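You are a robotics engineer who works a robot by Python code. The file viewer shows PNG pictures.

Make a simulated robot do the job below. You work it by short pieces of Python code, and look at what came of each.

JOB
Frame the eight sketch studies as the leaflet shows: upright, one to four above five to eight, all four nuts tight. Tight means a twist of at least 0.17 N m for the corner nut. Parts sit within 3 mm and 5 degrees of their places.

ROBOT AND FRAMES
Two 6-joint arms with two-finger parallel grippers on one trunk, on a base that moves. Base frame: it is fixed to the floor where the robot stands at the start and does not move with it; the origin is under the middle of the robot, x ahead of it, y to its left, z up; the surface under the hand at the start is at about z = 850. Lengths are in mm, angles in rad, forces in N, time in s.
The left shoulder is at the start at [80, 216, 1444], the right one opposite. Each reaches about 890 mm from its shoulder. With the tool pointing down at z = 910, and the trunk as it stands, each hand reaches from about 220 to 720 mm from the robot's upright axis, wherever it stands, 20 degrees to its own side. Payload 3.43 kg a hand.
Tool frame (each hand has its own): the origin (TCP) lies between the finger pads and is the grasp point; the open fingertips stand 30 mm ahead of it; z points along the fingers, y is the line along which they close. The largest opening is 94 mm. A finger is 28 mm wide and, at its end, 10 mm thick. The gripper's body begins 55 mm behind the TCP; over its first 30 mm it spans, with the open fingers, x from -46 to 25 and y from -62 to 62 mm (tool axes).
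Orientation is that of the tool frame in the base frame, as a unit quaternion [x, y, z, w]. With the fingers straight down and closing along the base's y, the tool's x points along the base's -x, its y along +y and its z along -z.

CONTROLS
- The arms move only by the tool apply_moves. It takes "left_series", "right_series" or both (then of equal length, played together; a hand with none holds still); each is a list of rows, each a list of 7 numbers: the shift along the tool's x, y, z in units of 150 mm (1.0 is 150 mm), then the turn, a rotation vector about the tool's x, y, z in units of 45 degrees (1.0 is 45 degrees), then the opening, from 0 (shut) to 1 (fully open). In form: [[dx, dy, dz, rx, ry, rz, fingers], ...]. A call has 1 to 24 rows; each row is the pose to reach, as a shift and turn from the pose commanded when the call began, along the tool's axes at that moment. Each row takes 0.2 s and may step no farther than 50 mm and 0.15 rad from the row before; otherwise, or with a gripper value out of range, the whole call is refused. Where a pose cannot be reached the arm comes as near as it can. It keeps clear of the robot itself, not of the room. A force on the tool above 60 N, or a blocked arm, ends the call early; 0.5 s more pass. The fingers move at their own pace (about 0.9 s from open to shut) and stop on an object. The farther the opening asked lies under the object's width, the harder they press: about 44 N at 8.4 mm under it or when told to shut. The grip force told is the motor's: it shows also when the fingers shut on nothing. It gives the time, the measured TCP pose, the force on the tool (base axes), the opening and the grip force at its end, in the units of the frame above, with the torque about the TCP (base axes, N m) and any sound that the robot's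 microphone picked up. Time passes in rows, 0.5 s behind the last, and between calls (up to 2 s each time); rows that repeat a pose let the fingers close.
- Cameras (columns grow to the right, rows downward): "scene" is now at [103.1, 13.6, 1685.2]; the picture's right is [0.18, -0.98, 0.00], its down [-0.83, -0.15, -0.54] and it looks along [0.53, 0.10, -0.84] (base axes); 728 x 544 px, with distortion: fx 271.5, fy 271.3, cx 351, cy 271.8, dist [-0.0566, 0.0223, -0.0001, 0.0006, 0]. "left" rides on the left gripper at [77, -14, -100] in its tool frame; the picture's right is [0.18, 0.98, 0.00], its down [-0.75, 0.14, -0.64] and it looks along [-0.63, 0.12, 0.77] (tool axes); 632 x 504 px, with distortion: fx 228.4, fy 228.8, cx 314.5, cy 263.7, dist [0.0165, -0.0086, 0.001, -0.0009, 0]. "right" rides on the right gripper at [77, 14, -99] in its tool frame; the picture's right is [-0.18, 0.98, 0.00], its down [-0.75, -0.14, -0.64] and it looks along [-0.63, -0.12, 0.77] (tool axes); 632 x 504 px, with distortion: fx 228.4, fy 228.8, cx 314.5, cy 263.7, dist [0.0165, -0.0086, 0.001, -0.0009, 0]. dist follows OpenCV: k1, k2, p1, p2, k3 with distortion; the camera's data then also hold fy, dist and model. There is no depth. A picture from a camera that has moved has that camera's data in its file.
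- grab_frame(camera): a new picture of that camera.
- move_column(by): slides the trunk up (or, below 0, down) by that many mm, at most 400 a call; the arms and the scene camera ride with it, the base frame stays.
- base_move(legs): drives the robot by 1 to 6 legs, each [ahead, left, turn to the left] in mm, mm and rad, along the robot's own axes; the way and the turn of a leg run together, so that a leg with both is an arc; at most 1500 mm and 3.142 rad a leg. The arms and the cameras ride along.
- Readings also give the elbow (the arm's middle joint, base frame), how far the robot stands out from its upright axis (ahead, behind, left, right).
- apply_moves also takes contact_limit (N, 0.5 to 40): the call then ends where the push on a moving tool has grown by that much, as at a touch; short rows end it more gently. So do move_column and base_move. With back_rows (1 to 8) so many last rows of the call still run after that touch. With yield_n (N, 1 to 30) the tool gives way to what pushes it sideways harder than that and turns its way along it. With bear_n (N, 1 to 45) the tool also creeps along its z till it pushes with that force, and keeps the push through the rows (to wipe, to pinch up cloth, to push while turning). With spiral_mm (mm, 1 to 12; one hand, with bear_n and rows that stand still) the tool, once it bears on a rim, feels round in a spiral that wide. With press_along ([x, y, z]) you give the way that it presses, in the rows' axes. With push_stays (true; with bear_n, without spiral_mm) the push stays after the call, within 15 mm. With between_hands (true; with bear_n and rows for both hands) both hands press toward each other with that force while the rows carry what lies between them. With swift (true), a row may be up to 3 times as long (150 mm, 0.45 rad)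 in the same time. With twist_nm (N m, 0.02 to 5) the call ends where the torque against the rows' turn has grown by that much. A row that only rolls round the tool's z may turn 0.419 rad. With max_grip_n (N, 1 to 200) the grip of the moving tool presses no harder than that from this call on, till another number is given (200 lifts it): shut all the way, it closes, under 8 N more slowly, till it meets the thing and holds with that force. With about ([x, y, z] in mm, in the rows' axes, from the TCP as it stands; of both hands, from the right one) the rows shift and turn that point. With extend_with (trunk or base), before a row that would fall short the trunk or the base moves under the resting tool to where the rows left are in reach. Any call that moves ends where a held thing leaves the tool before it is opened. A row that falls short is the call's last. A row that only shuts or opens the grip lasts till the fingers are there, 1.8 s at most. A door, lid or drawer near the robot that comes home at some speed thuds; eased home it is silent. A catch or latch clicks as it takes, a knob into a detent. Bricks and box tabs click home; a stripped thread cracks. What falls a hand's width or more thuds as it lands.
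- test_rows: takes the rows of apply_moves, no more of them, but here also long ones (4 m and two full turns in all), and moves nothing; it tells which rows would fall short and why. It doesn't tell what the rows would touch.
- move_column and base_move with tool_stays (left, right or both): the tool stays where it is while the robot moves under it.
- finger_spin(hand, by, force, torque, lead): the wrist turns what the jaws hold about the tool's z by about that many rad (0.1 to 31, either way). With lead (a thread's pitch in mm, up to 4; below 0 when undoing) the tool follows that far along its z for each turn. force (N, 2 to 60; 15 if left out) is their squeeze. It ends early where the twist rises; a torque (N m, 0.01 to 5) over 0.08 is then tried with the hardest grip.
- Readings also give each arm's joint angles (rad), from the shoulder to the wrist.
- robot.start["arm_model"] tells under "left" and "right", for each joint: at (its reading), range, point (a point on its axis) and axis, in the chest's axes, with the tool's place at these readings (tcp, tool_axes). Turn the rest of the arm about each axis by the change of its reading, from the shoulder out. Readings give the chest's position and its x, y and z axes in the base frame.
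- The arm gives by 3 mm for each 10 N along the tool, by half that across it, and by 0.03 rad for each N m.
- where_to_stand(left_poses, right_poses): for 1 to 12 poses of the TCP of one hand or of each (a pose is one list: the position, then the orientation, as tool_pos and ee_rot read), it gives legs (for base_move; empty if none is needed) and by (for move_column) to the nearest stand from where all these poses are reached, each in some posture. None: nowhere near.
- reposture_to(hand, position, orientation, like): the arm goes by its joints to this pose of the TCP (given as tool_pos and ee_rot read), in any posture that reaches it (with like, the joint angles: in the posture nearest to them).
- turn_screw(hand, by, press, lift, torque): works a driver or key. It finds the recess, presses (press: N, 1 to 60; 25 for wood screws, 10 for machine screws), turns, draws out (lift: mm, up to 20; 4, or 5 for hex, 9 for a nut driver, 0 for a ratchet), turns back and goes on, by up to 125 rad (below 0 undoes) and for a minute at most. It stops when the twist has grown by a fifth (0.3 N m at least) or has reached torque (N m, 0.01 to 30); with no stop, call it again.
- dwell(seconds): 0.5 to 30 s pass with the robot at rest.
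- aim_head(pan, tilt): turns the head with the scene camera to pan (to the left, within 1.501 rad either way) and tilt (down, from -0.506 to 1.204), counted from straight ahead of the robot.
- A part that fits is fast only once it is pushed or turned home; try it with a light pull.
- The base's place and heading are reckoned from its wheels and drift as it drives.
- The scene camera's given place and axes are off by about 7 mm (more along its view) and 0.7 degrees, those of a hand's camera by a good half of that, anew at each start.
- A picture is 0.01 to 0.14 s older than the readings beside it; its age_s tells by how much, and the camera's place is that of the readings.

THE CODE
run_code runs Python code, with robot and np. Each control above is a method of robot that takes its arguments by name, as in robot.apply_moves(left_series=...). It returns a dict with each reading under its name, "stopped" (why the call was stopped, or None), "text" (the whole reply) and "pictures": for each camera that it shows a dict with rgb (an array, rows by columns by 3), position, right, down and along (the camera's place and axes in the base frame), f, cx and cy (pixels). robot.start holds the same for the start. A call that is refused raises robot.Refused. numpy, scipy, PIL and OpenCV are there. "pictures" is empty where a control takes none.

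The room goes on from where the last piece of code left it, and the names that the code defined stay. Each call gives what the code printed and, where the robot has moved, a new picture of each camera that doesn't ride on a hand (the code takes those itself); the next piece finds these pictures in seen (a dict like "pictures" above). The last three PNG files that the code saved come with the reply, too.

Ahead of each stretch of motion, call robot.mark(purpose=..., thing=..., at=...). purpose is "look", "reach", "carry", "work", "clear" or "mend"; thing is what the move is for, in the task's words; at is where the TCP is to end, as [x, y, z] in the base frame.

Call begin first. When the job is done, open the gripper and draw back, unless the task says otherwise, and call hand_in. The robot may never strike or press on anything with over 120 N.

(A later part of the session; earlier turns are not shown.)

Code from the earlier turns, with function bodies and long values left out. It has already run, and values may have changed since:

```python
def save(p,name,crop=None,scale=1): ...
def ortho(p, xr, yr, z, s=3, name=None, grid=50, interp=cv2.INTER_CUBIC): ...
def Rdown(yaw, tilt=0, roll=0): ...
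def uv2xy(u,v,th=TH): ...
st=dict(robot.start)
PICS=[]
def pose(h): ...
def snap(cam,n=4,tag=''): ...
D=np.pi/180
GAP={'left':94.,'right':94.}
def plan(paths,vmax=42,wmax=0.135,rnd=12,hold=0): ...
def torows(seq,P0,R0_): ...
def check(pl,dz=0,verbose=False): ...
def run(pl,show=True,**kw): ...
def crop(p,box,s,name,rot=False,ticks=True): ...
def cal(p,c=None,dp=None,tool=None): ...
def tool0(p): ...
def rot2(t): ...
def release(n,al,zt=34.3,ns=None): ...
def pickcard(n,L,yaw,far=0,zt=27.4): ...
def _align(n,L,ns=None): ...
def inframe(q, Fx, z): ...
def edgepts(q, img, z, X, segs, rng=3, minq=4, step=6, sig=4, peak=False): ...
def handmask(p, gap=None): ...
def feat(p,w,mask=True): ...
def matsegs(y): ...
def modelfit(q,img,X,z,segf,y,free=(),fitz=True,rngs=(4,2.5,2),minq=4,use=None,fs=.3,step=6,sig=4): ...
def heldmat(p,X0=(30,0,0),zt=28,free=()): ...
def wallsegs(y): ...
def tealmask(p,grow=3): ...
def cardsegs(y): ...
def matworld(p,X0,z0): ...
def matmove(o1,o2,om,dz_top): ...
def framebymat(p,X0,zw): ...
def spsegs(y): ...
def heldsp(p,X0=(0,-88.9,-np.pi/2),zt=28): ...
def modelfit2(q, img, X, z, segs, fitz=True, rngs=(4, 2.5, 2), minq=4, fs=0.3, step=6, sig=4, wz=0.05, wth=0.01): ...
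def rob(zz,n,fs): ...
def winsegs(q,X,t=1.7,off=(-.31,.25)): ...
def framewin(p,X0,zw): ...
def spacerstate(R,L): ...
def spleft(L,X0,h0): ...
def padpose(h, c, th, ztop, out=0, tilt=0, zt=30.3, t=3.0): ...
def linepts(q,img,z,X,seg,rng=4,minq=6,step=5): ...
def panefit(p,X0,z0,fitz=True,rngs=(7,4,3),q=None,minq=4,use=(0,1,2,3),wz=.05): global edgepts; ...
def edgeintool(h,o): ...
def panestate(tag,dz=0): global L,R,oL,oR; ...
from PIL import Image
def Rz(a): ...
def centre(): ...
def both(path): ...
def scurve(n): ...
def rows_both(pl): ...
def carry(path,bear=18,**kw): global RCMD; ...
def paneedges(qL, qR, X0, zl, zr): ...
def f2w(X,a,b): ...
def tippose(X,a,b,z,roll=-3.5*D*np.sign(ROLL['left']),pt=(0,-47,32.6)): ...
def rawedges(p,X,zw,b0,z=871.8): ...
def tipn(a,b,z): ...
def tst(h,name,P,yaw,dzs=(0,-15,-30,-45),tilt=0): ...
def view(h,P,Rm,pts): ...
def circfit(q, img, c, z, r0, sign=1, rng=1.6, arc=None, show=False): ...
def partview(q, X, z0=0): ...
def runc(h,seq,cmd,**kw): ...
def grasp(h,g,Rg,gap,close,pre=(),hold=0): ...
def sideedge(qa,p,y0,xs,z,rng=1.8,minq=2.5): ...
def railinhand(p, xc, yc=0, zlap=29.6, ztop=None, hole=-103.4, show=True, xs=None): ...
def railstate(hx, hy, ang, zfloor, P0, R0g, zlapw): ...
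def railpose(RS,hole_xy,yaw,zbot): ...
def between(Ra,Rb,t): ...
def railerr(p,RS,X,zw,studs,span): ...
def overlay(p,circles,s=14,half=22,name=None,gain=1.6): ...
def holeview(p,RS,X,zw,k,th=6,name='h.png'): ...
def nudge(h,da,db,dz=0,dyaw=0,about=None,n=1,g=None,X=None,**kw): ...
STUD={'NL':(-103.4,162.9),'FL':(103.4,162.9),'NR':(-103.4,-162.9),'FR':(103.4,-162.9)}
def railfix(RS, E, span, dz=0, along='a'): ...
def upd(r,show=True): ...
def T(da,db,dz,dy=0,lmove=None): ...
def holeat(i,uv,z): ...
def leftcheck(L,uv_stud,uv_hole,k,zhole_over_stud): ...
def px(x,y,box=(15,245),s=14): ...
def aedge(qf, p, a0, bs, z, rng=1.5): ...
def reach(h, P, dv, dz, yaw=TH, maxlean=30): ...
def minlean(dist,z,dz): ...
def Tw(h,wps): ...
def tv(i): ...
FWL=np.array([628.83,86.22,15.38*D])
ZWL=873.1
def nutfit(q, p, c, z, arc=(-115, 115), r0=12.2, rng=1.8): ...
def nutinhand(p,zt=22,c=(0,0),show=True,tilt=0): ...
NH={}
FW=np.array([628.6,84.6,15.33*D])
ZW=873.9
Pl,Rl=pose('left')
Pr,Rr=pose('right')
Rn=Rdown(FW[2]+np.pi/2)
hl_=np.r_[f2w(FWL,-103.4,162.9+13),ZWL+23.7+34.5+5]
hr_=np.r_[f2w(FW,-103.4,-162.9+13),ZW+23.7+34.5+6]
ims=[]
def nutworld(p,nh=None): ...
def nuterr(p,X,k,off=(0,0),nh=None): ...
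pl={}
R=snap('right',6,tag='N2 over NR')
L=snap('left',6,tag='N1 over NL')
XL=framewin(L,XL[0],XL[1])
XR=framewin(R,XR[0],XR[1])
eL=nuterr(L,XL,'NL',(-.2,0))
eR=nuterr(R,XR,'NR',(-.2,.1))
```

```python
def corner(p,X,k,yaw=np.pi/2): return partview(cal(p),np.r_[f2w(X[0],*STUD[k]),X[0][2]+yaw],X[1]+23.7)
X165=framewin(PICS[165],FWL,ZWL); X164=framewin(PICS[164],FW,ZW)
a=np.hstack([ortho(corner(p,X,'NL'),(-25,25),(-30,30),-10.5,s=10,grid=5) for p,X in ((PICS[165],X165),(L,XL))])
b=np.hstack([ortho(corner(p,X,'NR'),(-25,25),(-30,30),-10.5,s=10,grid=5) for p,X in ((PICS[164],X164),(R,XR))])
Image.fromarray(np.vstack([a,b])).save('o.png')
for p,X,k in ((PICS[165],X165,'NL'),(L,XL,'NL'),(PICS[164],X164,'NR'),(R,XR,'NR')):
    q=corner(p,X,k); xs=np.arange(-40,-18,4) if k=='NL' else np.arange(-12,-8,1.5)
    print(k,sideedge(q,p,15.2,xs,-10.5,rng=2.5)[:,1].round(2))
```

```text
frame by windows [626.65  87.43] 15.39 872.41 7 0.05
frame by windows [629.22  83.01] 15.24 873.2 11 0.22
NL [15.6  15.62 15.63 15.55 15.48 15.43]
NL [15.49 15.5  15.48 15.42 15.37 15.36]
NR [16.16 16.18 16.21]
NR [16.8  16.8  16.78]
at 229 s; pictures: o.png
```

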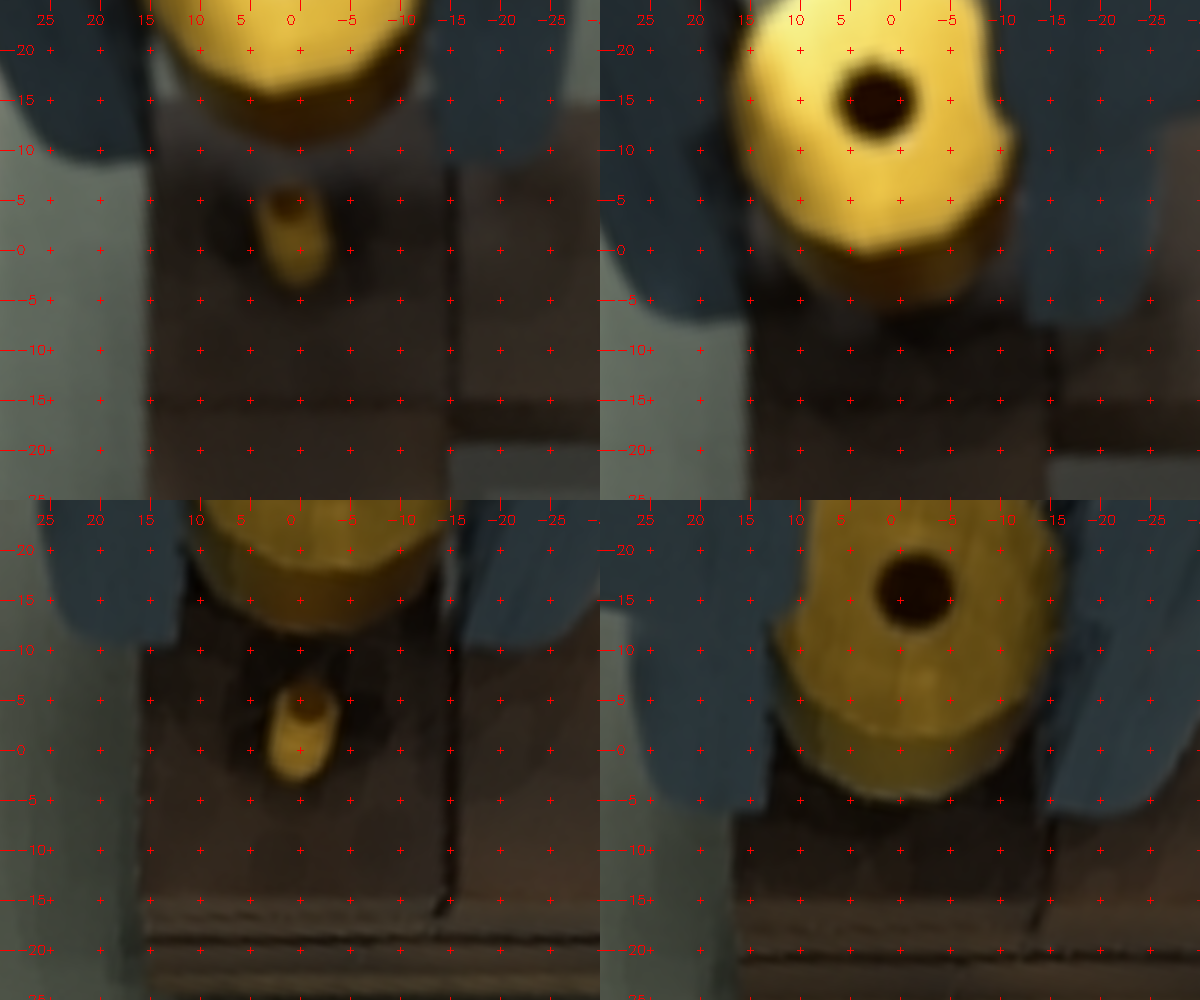

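```python
P,Rm=pose('right'); P1=P+np.r_[rot2(FW[2])@[.6,0],0]
robot.mark(purpose='carry',thing='corner nut',at=(P1-[0,0,4]).round().tolist())
r=run({'right':[(P1+[0,0,-z],Rm,17.5) for z in (1,2,3,4,5,6,7)]},contact_limit=3)
R=snap('right',6,tag='N2 on NR'); XR=framewin(R,XR[0],XR[1]); eR=nuterr(R,XR,'NR',(-.2,.7)); nutinhand(R,22)
crop(R,(270,180,370,280),9,'r.png');
```

```text
left [485.1 215.3 933.2] [ 0.796 -0.606  0.001  0.   ] F [-0.3, 0.6, 0.1] T [0.04, 0.03, 0.0] gap 24.0 grip 30.9
right [ 571.9 -100.9  926.7] [ 0.794 -0.607  0.003 -0.002] F [0.4, 1.5, -0.4] T [0.03, 0.01, 0.0] gap 23.4 grip 28.1
t 230.3 stopped None base [230.8, -321.9, 0.166] chest z 1402.8
pic 168 right N2 on NR
frame by windows [629.96  85.44] 15.23 872.9 7 0.16
right nut bottom - stud tip (a,b,z) [-0.45 -0.92 -3.4 ]
right nut hole in hand [ 0.68 -0.2   3.24] 0.02
at 230 s; pictures: scene, r.png
```

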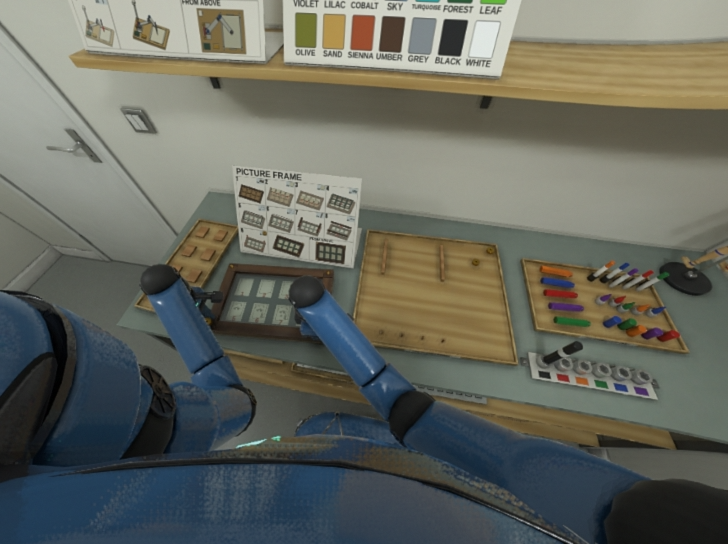

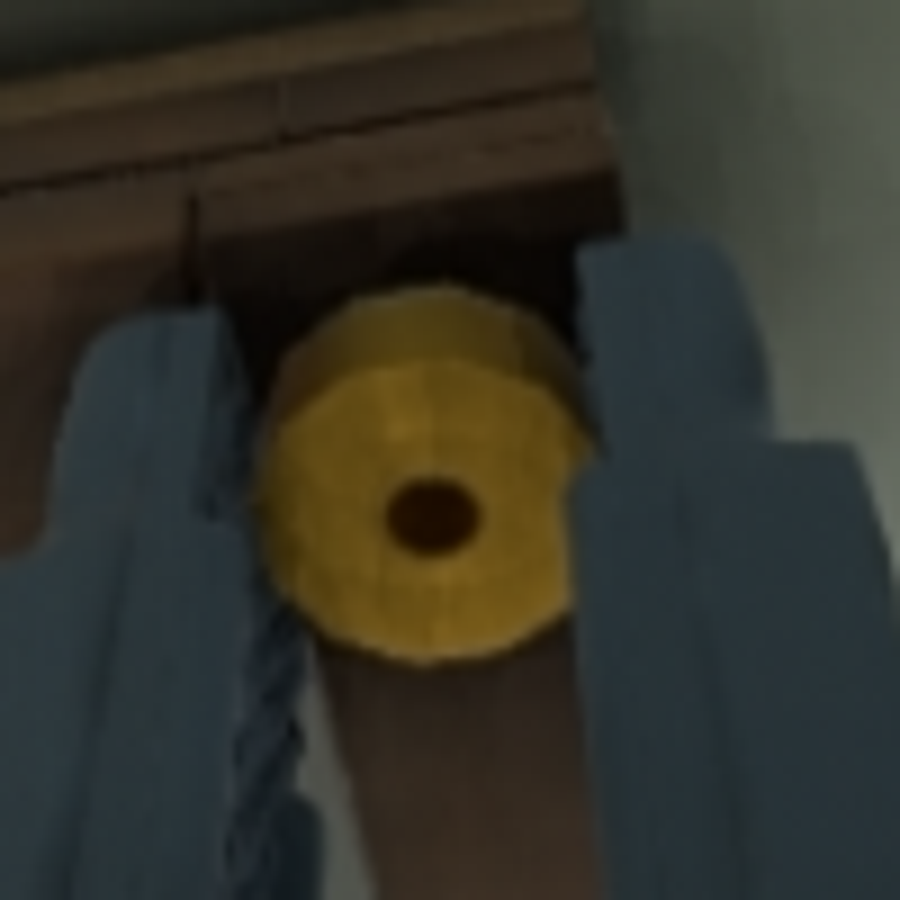

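```python
P,Rm=pose('right'); P1=P+np.r_[rot2(FW[2])@[.1,.4],0]
r=run({'right':[(P1+[0,0,-z],Rm,17.5) for z in (1,2,3,4,5)]},contact_limit=3)
R=snap('right',6,tag='N2 on NR'); XR=framewin(R,XR[0],XR[1]); eR=nuterr(R,XR,'NR',(-.2,.7)); nutinhand(R,22)
crop(R,(270,180,370,280),9,'r.png');
```

```text
left [485.2 215.2 933.2] [ 0.796 -0.606  0.001  0.   ] F [0.4, 0.4, -1.2] T [0.02, 0.0, 0.0] gap 24.0 grip 30.3
right [ 571.7 -102.4  925.2] [ 0.794 -0.607  0.002 -0.001] F [-0.5, 0.1, -2.0] T [0.01, 0.05, -0.02] gap 23.4 grip 27.8
t 231.2 stopped stopped in row 2 (right hand): the force on the tool changed by as much as was asked; the commanded pose now lies on the row's line, as far along as the tool got base [230.8, -321.9, 0.166] chest z 1401.9
pic 169 right N2 on NR
frame by windows [630.01  84.02] 15.2 871.91 7 0.15
right nut bottom - stud tip (a,b,z) [-0.7  -0.98 -3.91]
right nut hole in hand [ 0.67 -0.22  3.21] 0.01
at 231 s; pictures: scene, r.png
```

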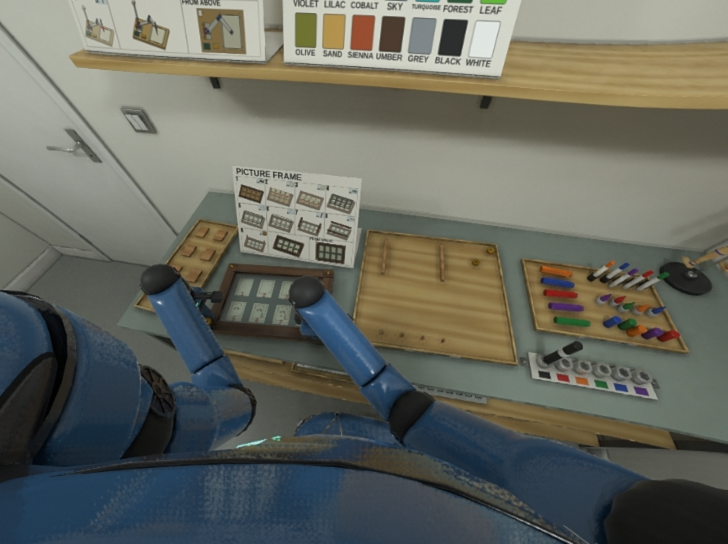

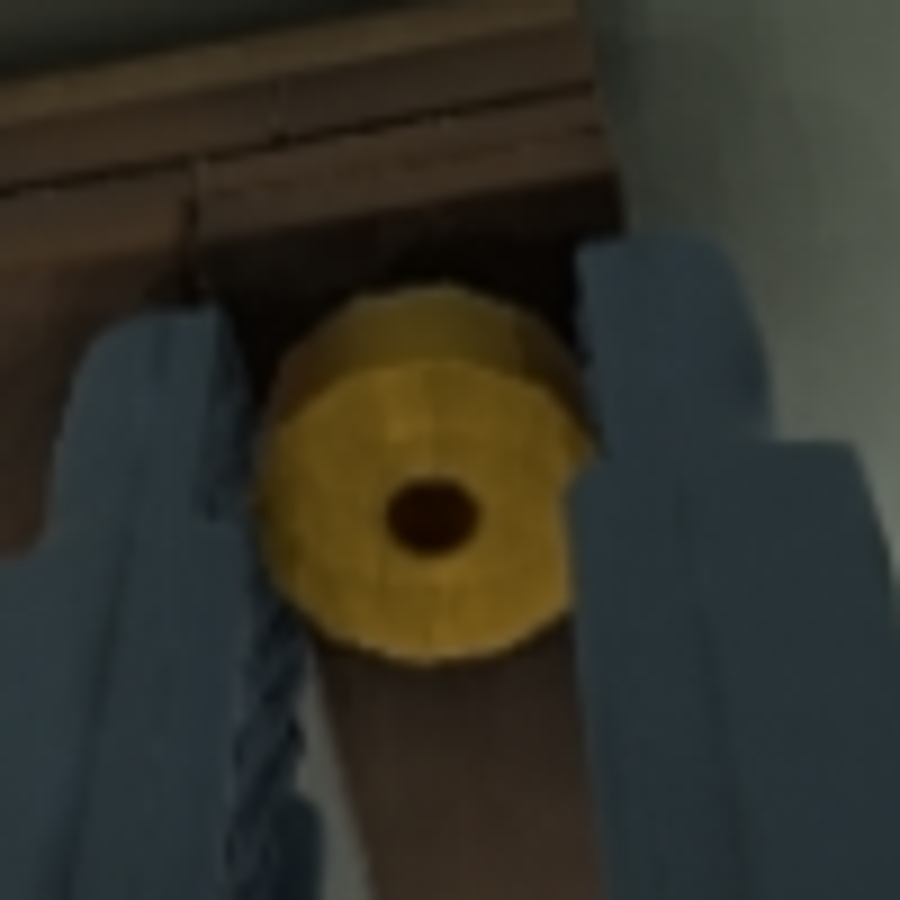

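```python
robot.mark(purpose='work',thing='corner nut',at=[572,-102,919])
r=upd(robot.finger_spin(hand='right',by=12.57,force=15,torque=0.25,lead=1.0)); print(r['text'])
R=snap('right',6,tag='N2 spun 2'); save(R,'r.png',scale=2)
```

```text
left [485.2 215.2 933.2] [ 0.796 -0.606  0.001  0.   ] F [0.4, -0.6, -0.7] T [0.02, -0.01, 0.0] gap 24.0 grip 30.6
right [ 572.2 -100.6  923.6] [ 0.612  0.791 -0.005 -0.001] F [0.0, -0.2, 0.0] T [-0.02, -0.04, 0.02] gap 37.6 grip 0.3
t 270.3 stopped None base [230.8, -321.9, 0.166] chest z 1401.9
time: 270.3
left_tool_pos: [485.2, 215.2, 933.2]
left_ee_rot: [0.796, -0.606, 0.001, 0.0]
left_wrist_force: [0.4, -0.6, -0.7]
left_mean force: [-0.11, -0.18, -0.29]
left_ft_torque: [0.02, -0.01, 0.0]
left_finger_gap: 24.0
left_grip_force: 30.6
left_joint angles: [0.82, 0.087, 0.0, 1.89, 0.002, -1.977, 0.855]
left_elbow: [314.0, -39.5, 1047.5]
right_tool_pos: [572.2, -100.6, 923.6]
right_ee_rot: [0.612, 0.791, -0.005, -0.001]
right_wrist_force: [0.0, -0.2, 0.0]
right_mean force: [-0.15, -0.35, -0.88]
right_ft_torque: [-0.02, -0.04, 0.02]
right_finger_gap: 37.6
right_grip_force: 0.3
right_joint angles: [-0.915, 0.363, 0.0, 1.484, 0.002, -1.857, 2.395]
right_elbow: [424.7, -376.8, 1074.8]
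trunk travel left (down, up): [-735.0, 105.0]
robot x, y, heading: [230.8, -321.9, 0.166]
stands out: [426.0, 335.0, 544.0, 333.0]
chest position: [233.4, -322.4, 1401.9]
chest axes: [[0.9866, 0.1632, -0.0002], [-0.1632, 0.9866, -0.0002], [0.0002, 0.0002, 1.0]]
head pan, tilt: [0.185, 1.002]
stops so far: 1
fingers rolled: 12.566
strokes: 5
pic 170 right N2 spun 2
at 270 s; pictures: scene, r.png
```

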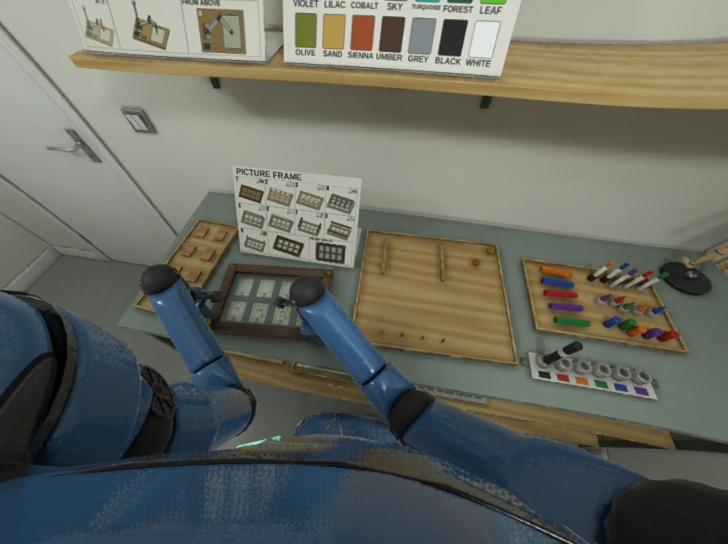

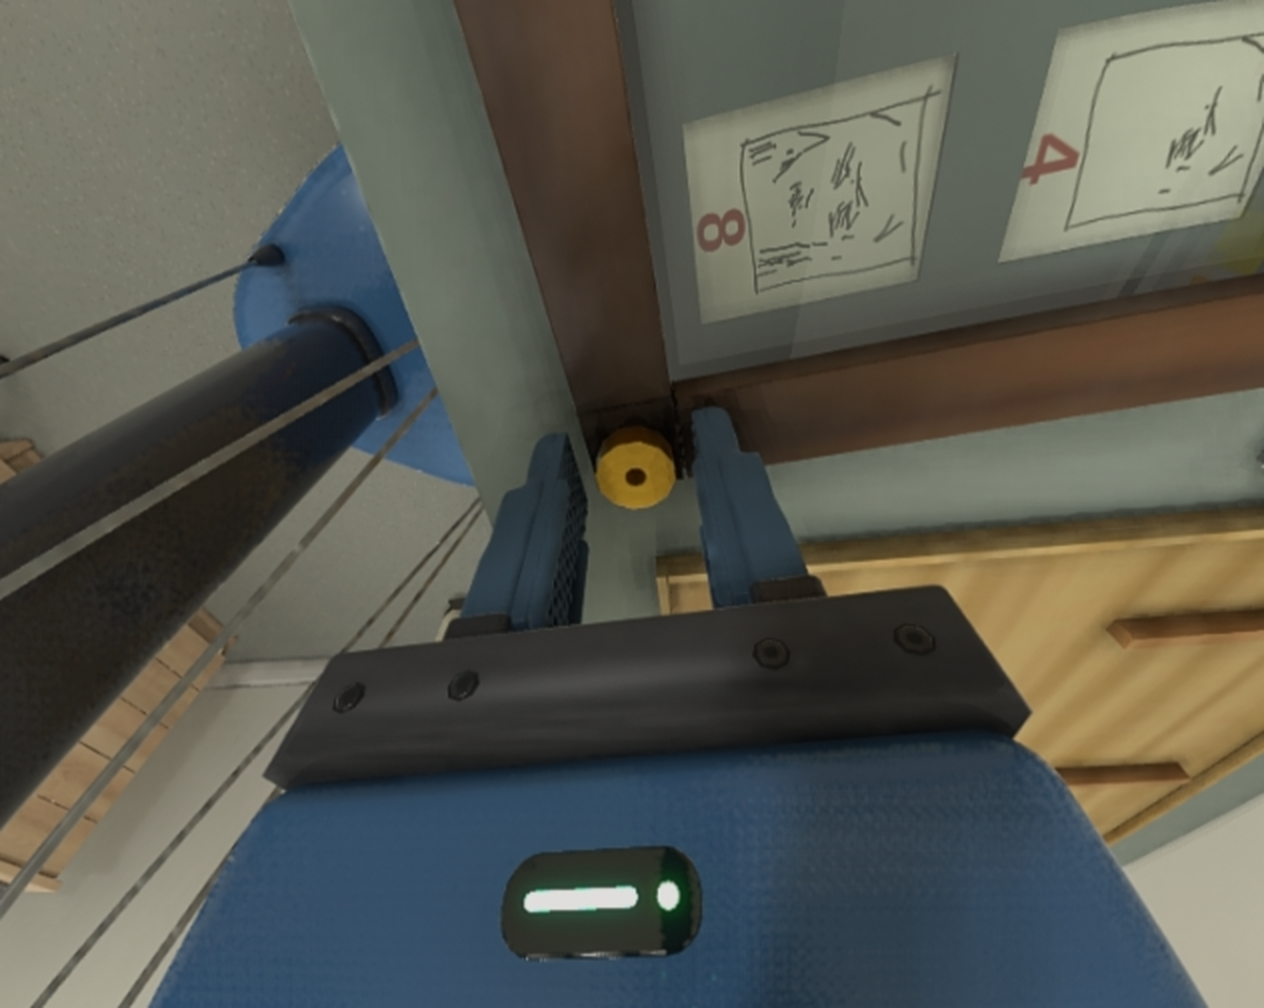

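```python
GAP['right']=37.6
def nutheight(p,X,k,show=True):
    # height of the nut's top over the wall top, from the hole's ray and the stud's axis, and from its width
    q=partview(cal(p),np.r_[f2w(X[0],*STUD[k]),X[0][2]],X[1]); c=q['position']; z=p['tool'][0][2]-22-X[1]
    img=feat(p,(.5,.3,.2),mask=False); P=partview({'position':p['tool'][0],'right':np.zeros(3),'down':np.zeros(3),'along':np.zeros(3)},np.r_[f2w(X[0],*STUD[k]),X[0][2]],X[1])['position']
    h,e=circfit(q,img,P[:2],z,3.1,sign=0,rng=1.8); h,e=circfit(q,img,h[:2],z,3.1,sign=0,rng=.8)
    d=np.r_[h[:2],z]-c; t=-(c[:2]@d[:2])/(d[:2]@d[:2]); pt=c+t*d
    if show: print(p['cam'],k,'nut top over wall',round(pt[2],2),'miss',pt[:2].round(2),'TCP',P.round(2))
    return pt[2],P
XR=framewin(R,XR[0],XR[1]); nutheight(R,XR,'NR'); nutinhand(R,22)
for i in (168,169): nutheight(PICS[i],framewin(PICS[i],XR[0],XR[1]),'NR')
zt=nutheight(R,XR,'NR',False)[0]; q=corner(R,XR,'NR',-np.pi/2); ortho(q,(-30,25),(-35,35),zt-23.7,s=12,grid=5,name='o.png'); print(nutfit(q,R,(0,0),zt-23.7,arc=(-100,100)))
```

```text
frame by windows [628.78  83.38] 15.3 873.88 8 0.06
right NR nut top over wall 29.52 miss [-0.18  0.03] TCP [ 0.28  0.37 49.72]
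right nut hole in hand [ 1.42 -0.47  3.25] 0.04
frame by windows [629.96  85.44] 15.23 872.9 7 0.16
right NR nut top over wall 29.95 miss [-1.02  0.18] TCP [-1.57 -1.64 53.8 ]
frame by windows [630.01  84.01] 15.2 871.92 7 0.14
right NR nut top over wall 29.29 miss [-1.2   0.21] TCP [-1.73 -1.71 53.28]
(array([ 0.12930718, -0.16086233, 11.88657665,  0.01448844]), 0.04751417586361839)
at 270 s; pictures: o.png
```

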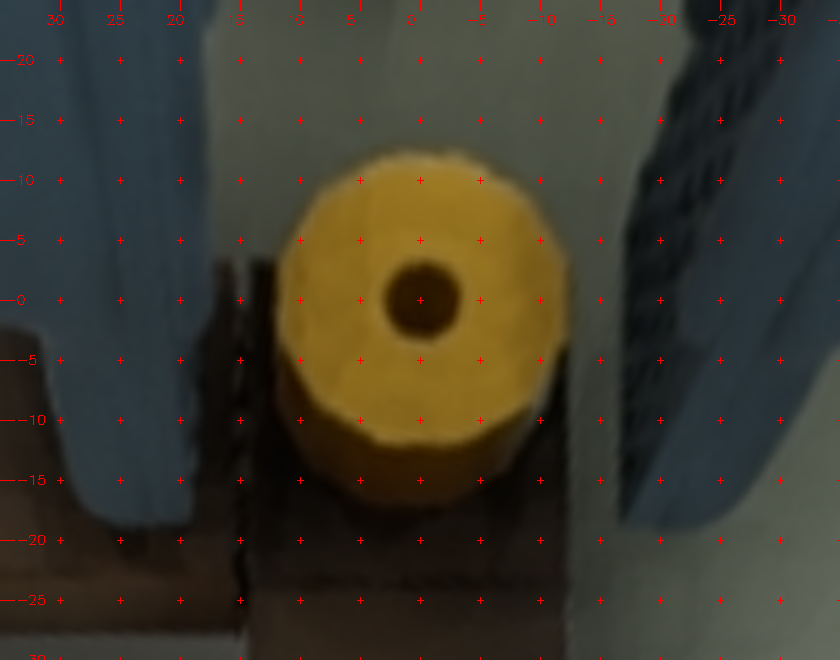

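```python
import datetime; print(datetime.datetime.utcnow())
robot.mark(purpose='work',thing='corner nut',at=[572,-101,921])
r=upd(robot.finger_spin(hand='right',by=31,force=15,torque=0.25,lead=0.55)); print(r['text'].split('stops so far')[1]); print(st['right_joint angles'])
R=snap('right',6,tag='N2 spun 7'); save(R,'r.png',scale=2); GAP['right']=st['right_finger_gap']
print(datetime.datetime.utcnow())
```

```text
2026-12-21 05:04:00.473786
left [485.2 215.3 933.2] [ 0.796 -0.606  0.001  0.   ] F [0.0, -0.4, -0.4] T [0.01, 0.0, 0.01] gap 24.0 grip 30.2
right [ 573.6 -103.4  920.8] [ 0.683  0.73  -0.007  0.001] F [-0.3, 0.7, -0.3] T [0.03, 0.01, -0.01] gap 37.2 grip 0.1
t 331.4 stopped None base [230.8, -321.9, 0.166] chest z 1401.9
: 1
fingers rolled: 15.882
strokes: 6
[-0.913, 0.361, 0.0, 1.477, 0.003, -1.852, 2.581]
pic 171 right N2 spun 7
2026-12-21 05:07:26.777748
at 331 s; pictures: scene, r.png
```

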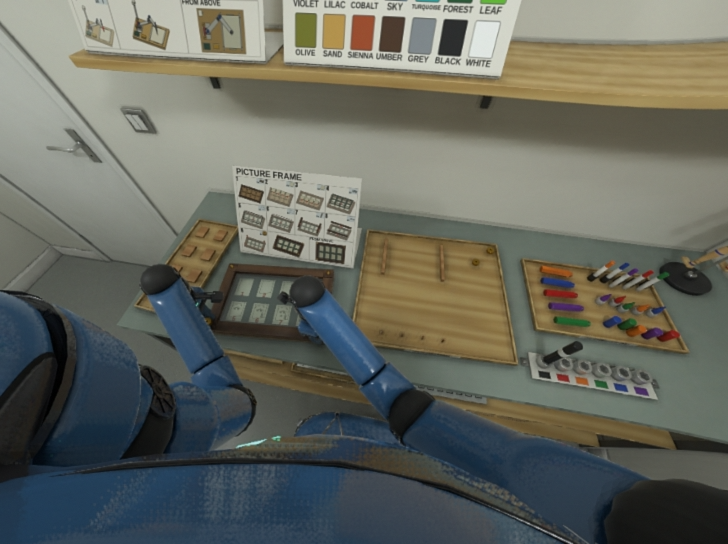

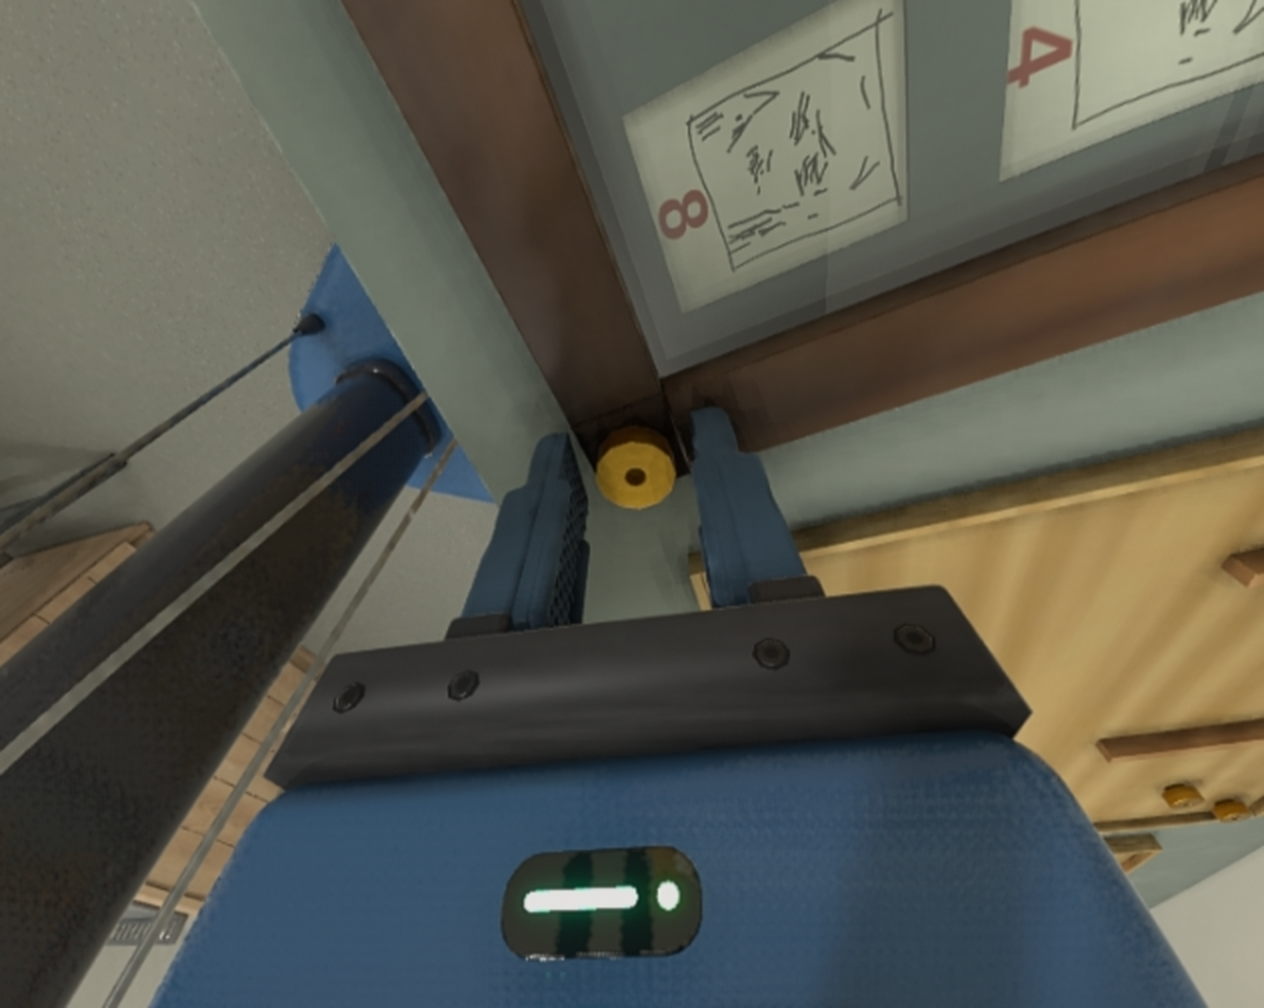

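```python
print(r['text']); print({k:v for k,v in r.items() if k not in ('text','pictures') and k not in robot.start})
XR=framewin(R,XR[0],XR[1]); zt,_=nutheight(R,XR,'NR'); nutinhand(R,22)
q=corner(R,XR,'NR',-np.pi/2); ortho(q,(-30,25),(-35,35),zt-23.7,s=12,grid=5,name='o.png'); print(nutfit(q,R,(0,0),zt-23.7,arc=(-100,100)))
S=snap('scene',8,''); crop(S,(270,300,340,350),12,'s.png');
```

```text
time: 331.4
left_tool_pos: [485.2, 215.3, 933.2]
left_ee_rot: [0.796, -0.606, 0.001, 0.0]
left_wrist_force: [0.0, -0.4, -0.4]
left_mean force: [-0.02, 0.06, -0.56]
left_ft_torque: [0.01, 0.0, 0.01]
left_finger_gap: 24.0
left_grip_force: 30.2
left_joint angles: [0.82, 0.087, 0.0, 1.89, 0.002, -1.977, 0.855]
left_elbow: [314.0, -39.5, 1047.5]
right_tool_pos: [573.6, -103.4, 920.8]
right_ee_rot: [0.683, 0.73, -0.007, 0.001]
right_wrist_force: [-0.3, 0.7, -0.3]
right_mean force: [-0.18, -0.01, -0.01]
right_ft_torque: [0.03, 0.01, -0.01]
right_finger_gap: 37.2
right_grip_force: 0.1
right_joint angles: [-0.913, 0.361, 0.0, 1.477, 0.003, -1.852, 2.581]
right_elbow: [424.7, -376.8, 1074.8]
trunk travel left (down, up): [-735.0, 105.0]
robot x, y, heading: [230.8, -321.9, 0.166]
stands out: [427.0, 335.0, 544.0, 333.0]
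chest position: [233.4, -322.3, 1401.9]
chest axes: [[0.9866, 0.1632, -0.0002], [-0.1632, 0.9866, -0.0002], [0.0002, 0.0002, 1.0]]
head pan, tilt: [0.185, 1.002]
stops so far: 1
fingers rolled: 15.882
strokes: 6
{'left_mean force': [-0.02, 0.06, -0.56], 'right_mean force': [-0.18, -0.01, -0.01], 'stops so far': 1, 'fingers rolled': 15.882, 'strokes': 6}
frame by windows [630.41  80.72] 15.23 873.6 6 0.04
right NR nut top over wall 27.39 miss [-0.26  0.1 ] TCP [ 0.22  0.18 47.2 ]
right nut hole in hand [ 1.4  -0.52  3.26] 0.01
(array([ 0.07716863, -0.29728202, 11.92029377, -0.00519273]), 0.04419343542205745)
pic 172 scene
at 331 s; pictures: o.png, s.png
```

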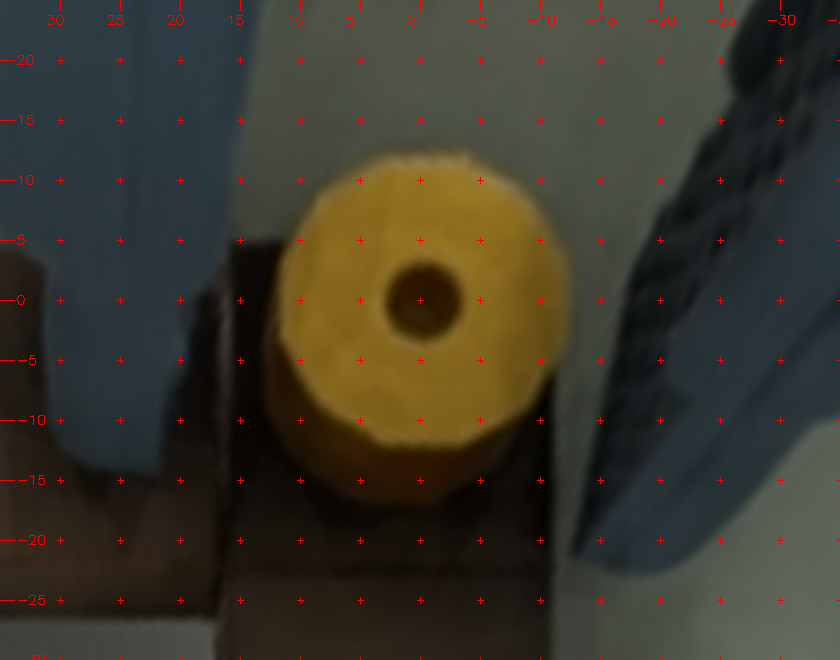

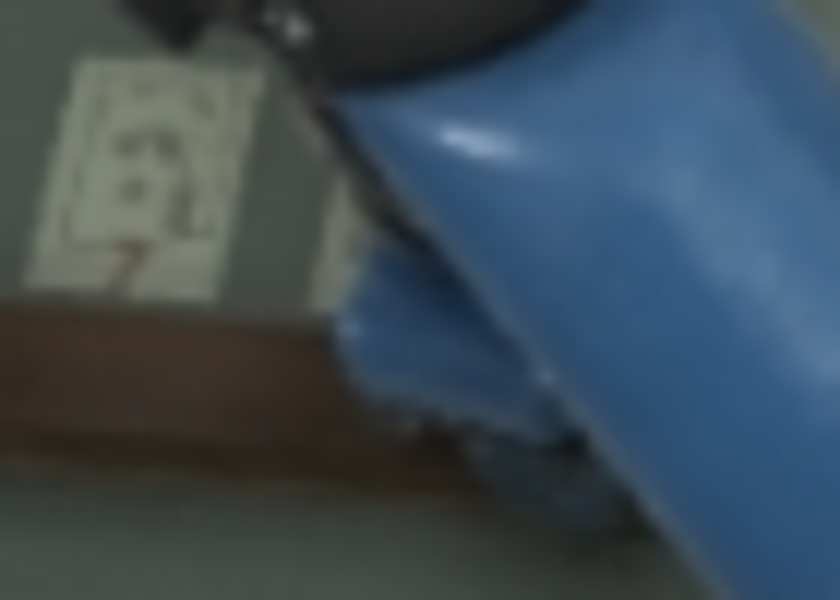

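```python
robot.mark(purpose='work',thing='corner nut',at=[573,-103,920])
P,Rm=pose('right'); r=run({'right':[(P+[0,0,2.4],Rm,GAP['right'])]},show=False); print(st['right_tool_pos'])
r=upd(robot.finger_spin(hand='right',by=31,force=15,torque=0.25,lead=0.8)); print(r['text'].split('stops so far')[1]); print(st['right_joint angles'])
R=snap('right',6,tag='N2 spun 3rd'); save(R,'r.png',scale=2); GAP['right']=st['right_finger_gap']
XR=framewin(R,XR[0],XR[1]); zt,_=nutheight(R,XR,'NR'); nutinhand(R,22)
```

```text
[572.6, -102.6, 923.7]
left [485.2 215.2 933.2] [ 0.796 -0.606  0.001  0.   ] F [0.6, -0.2, -0.5] T [-0.01, -0.01, 0.0] gap 24.0 grip 30.4
right [ 572.5 -102.   922.2] [ 0.413  0.911 -0.006  0.001] F [-0.3, -0.2, 0.5] T [0.0, 0.0, -0.01] gap 38.2 grip 0.1
t 372.2 stopped the twist at the wrist rose to the torque asked for base [230.8, -321.9, 0.166] chest z 1401.9
: 1
fingers rolled: 5.463
strokes: 4
stopped: the twist at the wrist rose to the torque asked for
[-0.916, 0.361, 0.0, 1.48, -0.002, -1.854, 1.93]
pic 173 right N2 spun 3rd
frame by windows [629.36  82.01] 15.32 874.61 13 0.16
right NR nut top over wall 26.55 miss [-0.38 -0.11] TCP [-0.05  0.45 47.59]
right nut hole in hand [ 0.84 -0.43  3.2 ] 0.05
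at 372 s; pictures: scene, r.png
```

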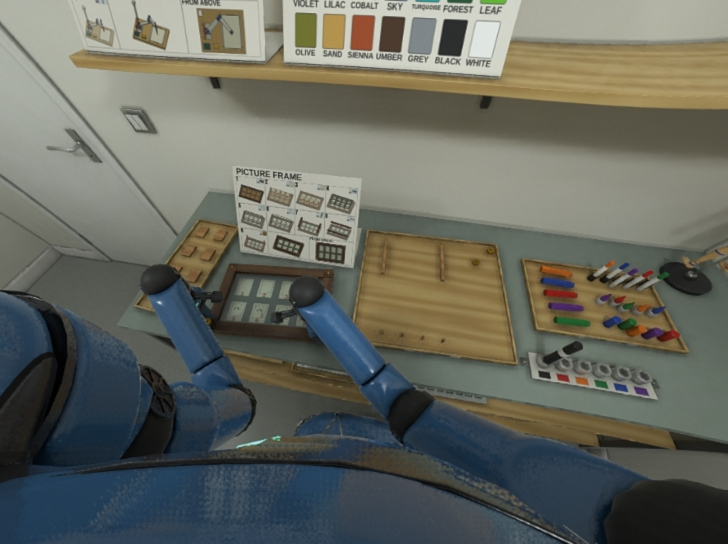

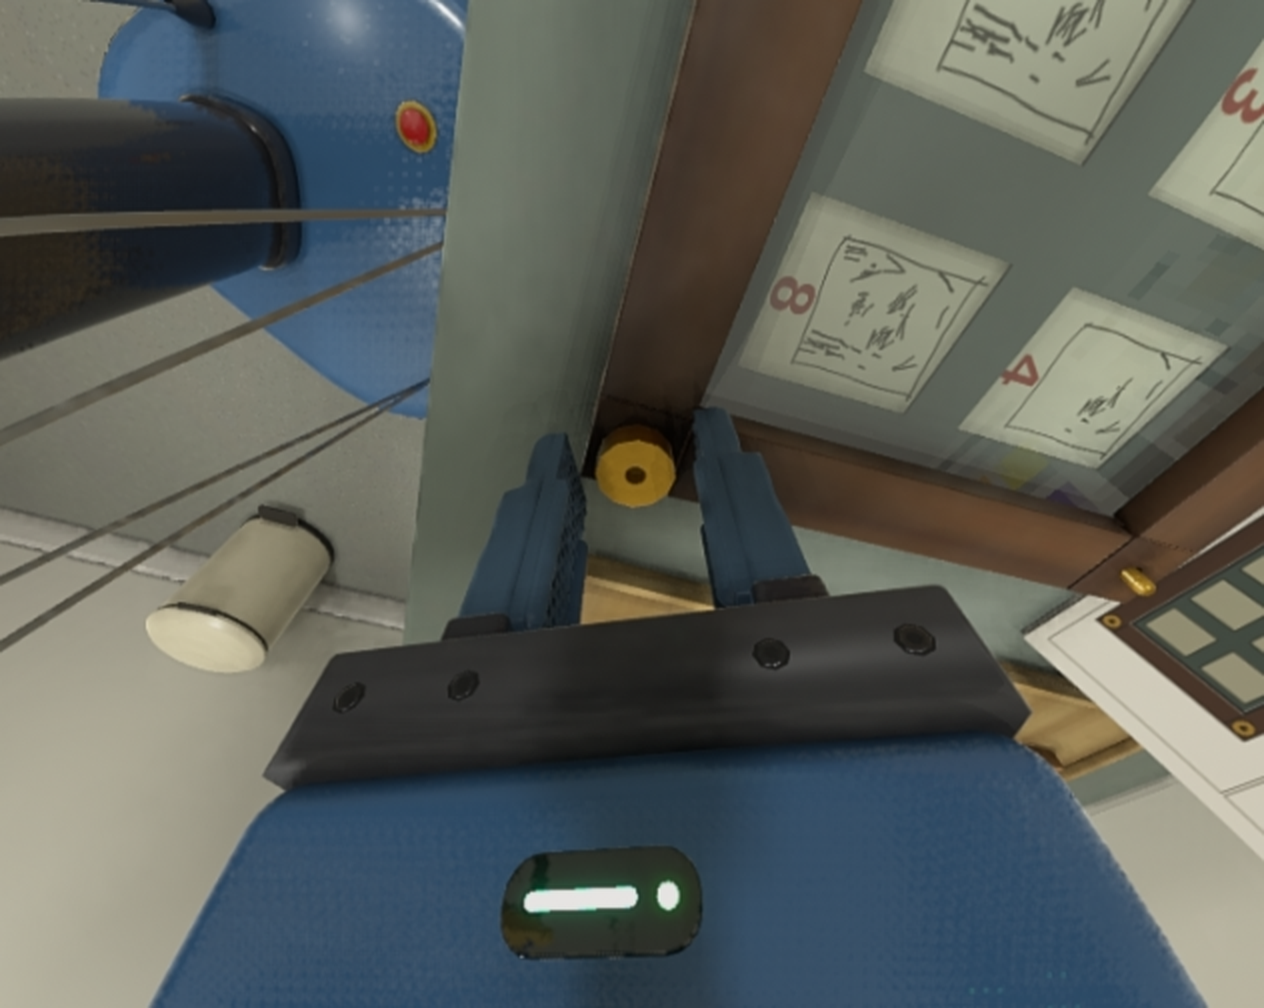

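```python
L=snap('left',6,tag='N1 over NL again'); XL=framewin(L,XL[0]+[0,-1,0],XL[1]); eL=nuterr(L,XL,'NL',(-.2,0)); nutinhand(L,23.1)
q=corner(L,XL,'NL'); print(sideedge(q,L,15.2,np.arange(-40,-18,4),-10.5,rng=2.5)[:,1].round(2))
Image.fromarray(np.hstack([ortho(corner(p,X,'NL'),(-45,25),(-40,30),-10.5,s=9,grid=5) for p,X in ((PICS[165],X165),(L,XL))])).save('o.png')
```

```text
pic 174 left N1 over NL again
frame by windows [627.07  86.  ] 15.34 873.58 9 0.07
left nut bottom - stud tip (a,b,z) [0.55 0.47 1.32]
left nut hole in hand [1.1  0.26 3.15] 0.05
[15.14 15.17 15.19 15.14 15.07 15.03]
at 372 s; pictures: o.png
```

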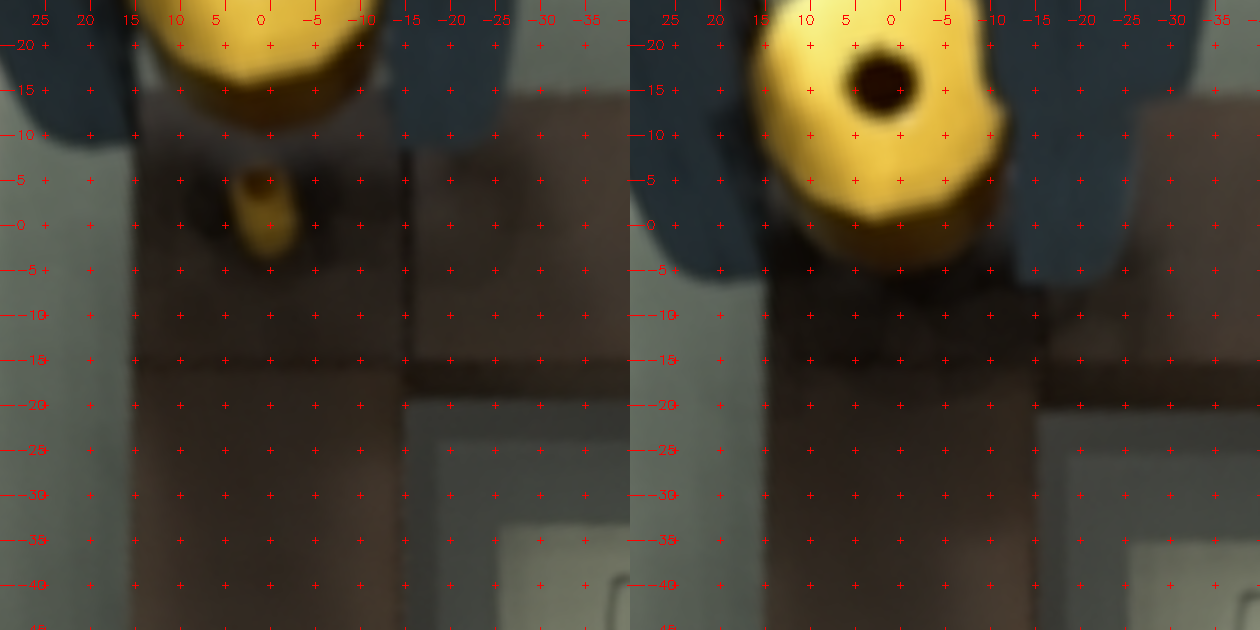

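```python
P,Rm=pose('left'); P1=P+np.r_[rot2(FW[2])@[-.45,-.5],0]; Pr,Rr=pose('right')
zs=(1,2.2,3.4,4.6,5.6,6.6,7.6)
robot.mark(purpose='carry',thing='corner nut',at=(P1-[0,0,6]).round().tolist())
r=run({'left':[(P1+[0,0,-z],Rm,17.5) for z in zs],'right':[(Pr+[0,0,z],Rr,38) for z in (4,8.5,13,16,17,17,17)]},contact_limit=3)
L=snap('left',6,tag='N1 on NL'); XL=framewin(L,XL[0],XL[1]); eL=nuterr(L,XL,'NL',(-.2,0)); nutinhand(L,23.1)
crop(L,(265,180,365,280),9,'l.png');
```

```text
left [484.2 215.7 927.5] [ 0.796 -0.606  0.001  0.   ] F [-1.2, -0.4, -0.9] T [0.05, 0.03, 0.0] gap 24.0 grip 30.8
right [ 571.5 -102.8  940.3] [ 0.413  0.911 -0.006  0.001] F [1.3, 1.1, 0.0] T [0.02, 0.0, 0.01] gap 38.2 grip 0.1
t 374.1 stopped stopped in row 7 (left hand): the force on the tool changed by as much as was asked; the commanded pose now lies on the row's line, as far along as the tool got base [230.8, -321.9, 0.166] chest z 1401.9
pic 175 left N1 on NL
frame by windows [626.86  86.89] 15.35 874.22 9 0.06
left nut bottom - stud tip (a,b,z) [-0.27  0.32 -5.02]
left nut hole in hand [1.12 0.27 3.14] 0.07
at 374 s; pictures: scene, l.png
```

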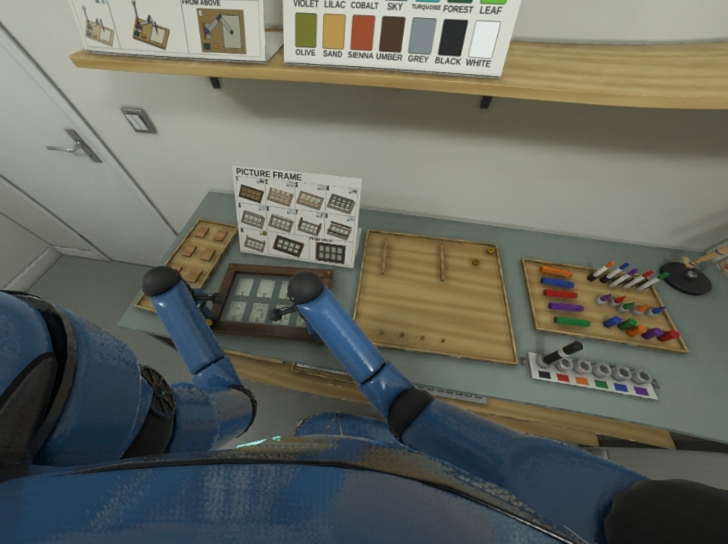

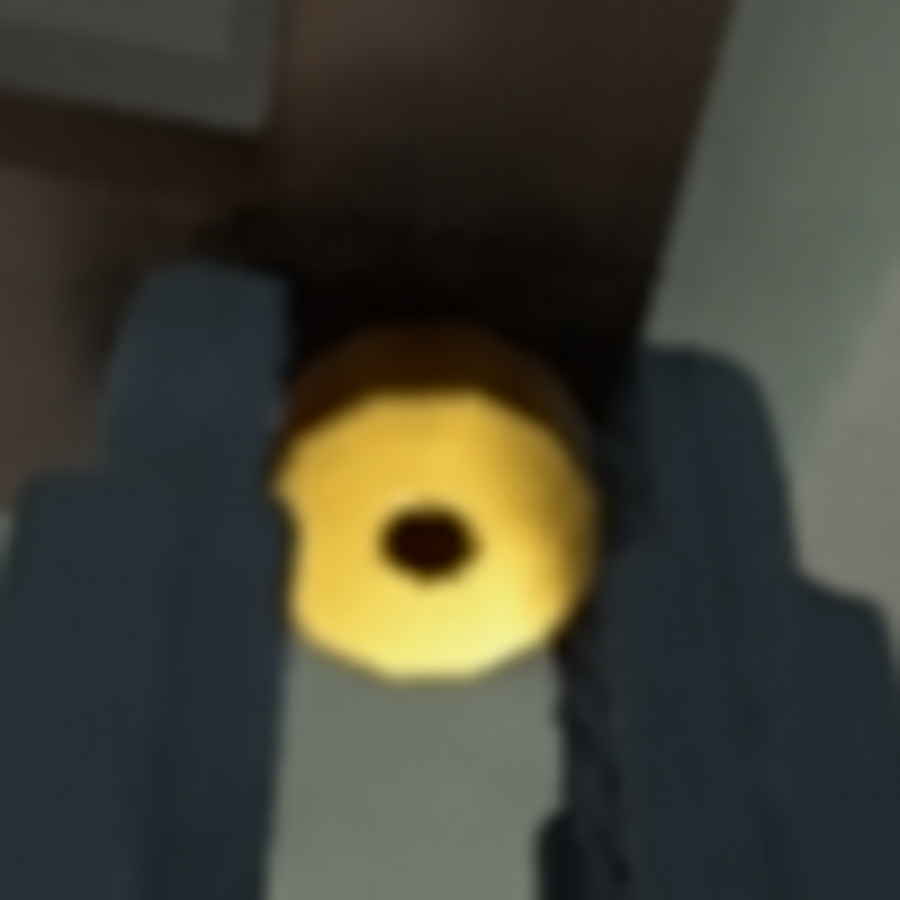

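```python
def spin(h,k,X,lead=.6,torque=.25,by=31):
    r=upd(robot.finger_spin(hand=h,by=by,force=15,torque=torque,lead=lead),show=False); GAP[h]=st[h+'_finger_gap']
    print(h,st[h+'_tool_pos'],'F',st[h+'_wrist_force'],'t',st['time'],r['text'].split('stops so far')[1].replace('\n',' | '))
    p=snap(h,6,tag='spun '+k); 
    try: X=framewin(p,X[0],X[1]); nutheight(p,X,k)
    except Exception as ex: print(ex)
    nutinhand(p,22); return r,p,X
P,Rm=pose('left'); P1=P+np.r_[rot2(FW[2])@[0,1.0],.6]
robot.mark(purpose='work',thing='corner nut',at=(P1-[0,0,5]).round().tolist())
r=run({'left':[(P,Rm,30),(P1,Rm,30)]},show=False)
r,L,XL=spin('left','NL',XL); save(L,'l.png',scale=2)
```

```text
left [485.1, 214.4, 924.8] F [0.1, -0.1, 0.4] t 436.2 : 1 | fingers rolled: 19.199 | strokes: 7
pic 176 left spun NL
frame by windows [628.42  83.06] 15.29 872.86 15 0.25
left NL nut top over wall 28.34 miss [-1.09  0.25] TCP [-0.22  1.58 51.94]
left nut hole in hand [ 0.2  -0.31  2.94] 0.05
at 436 s; pictures: scene, l.png
```

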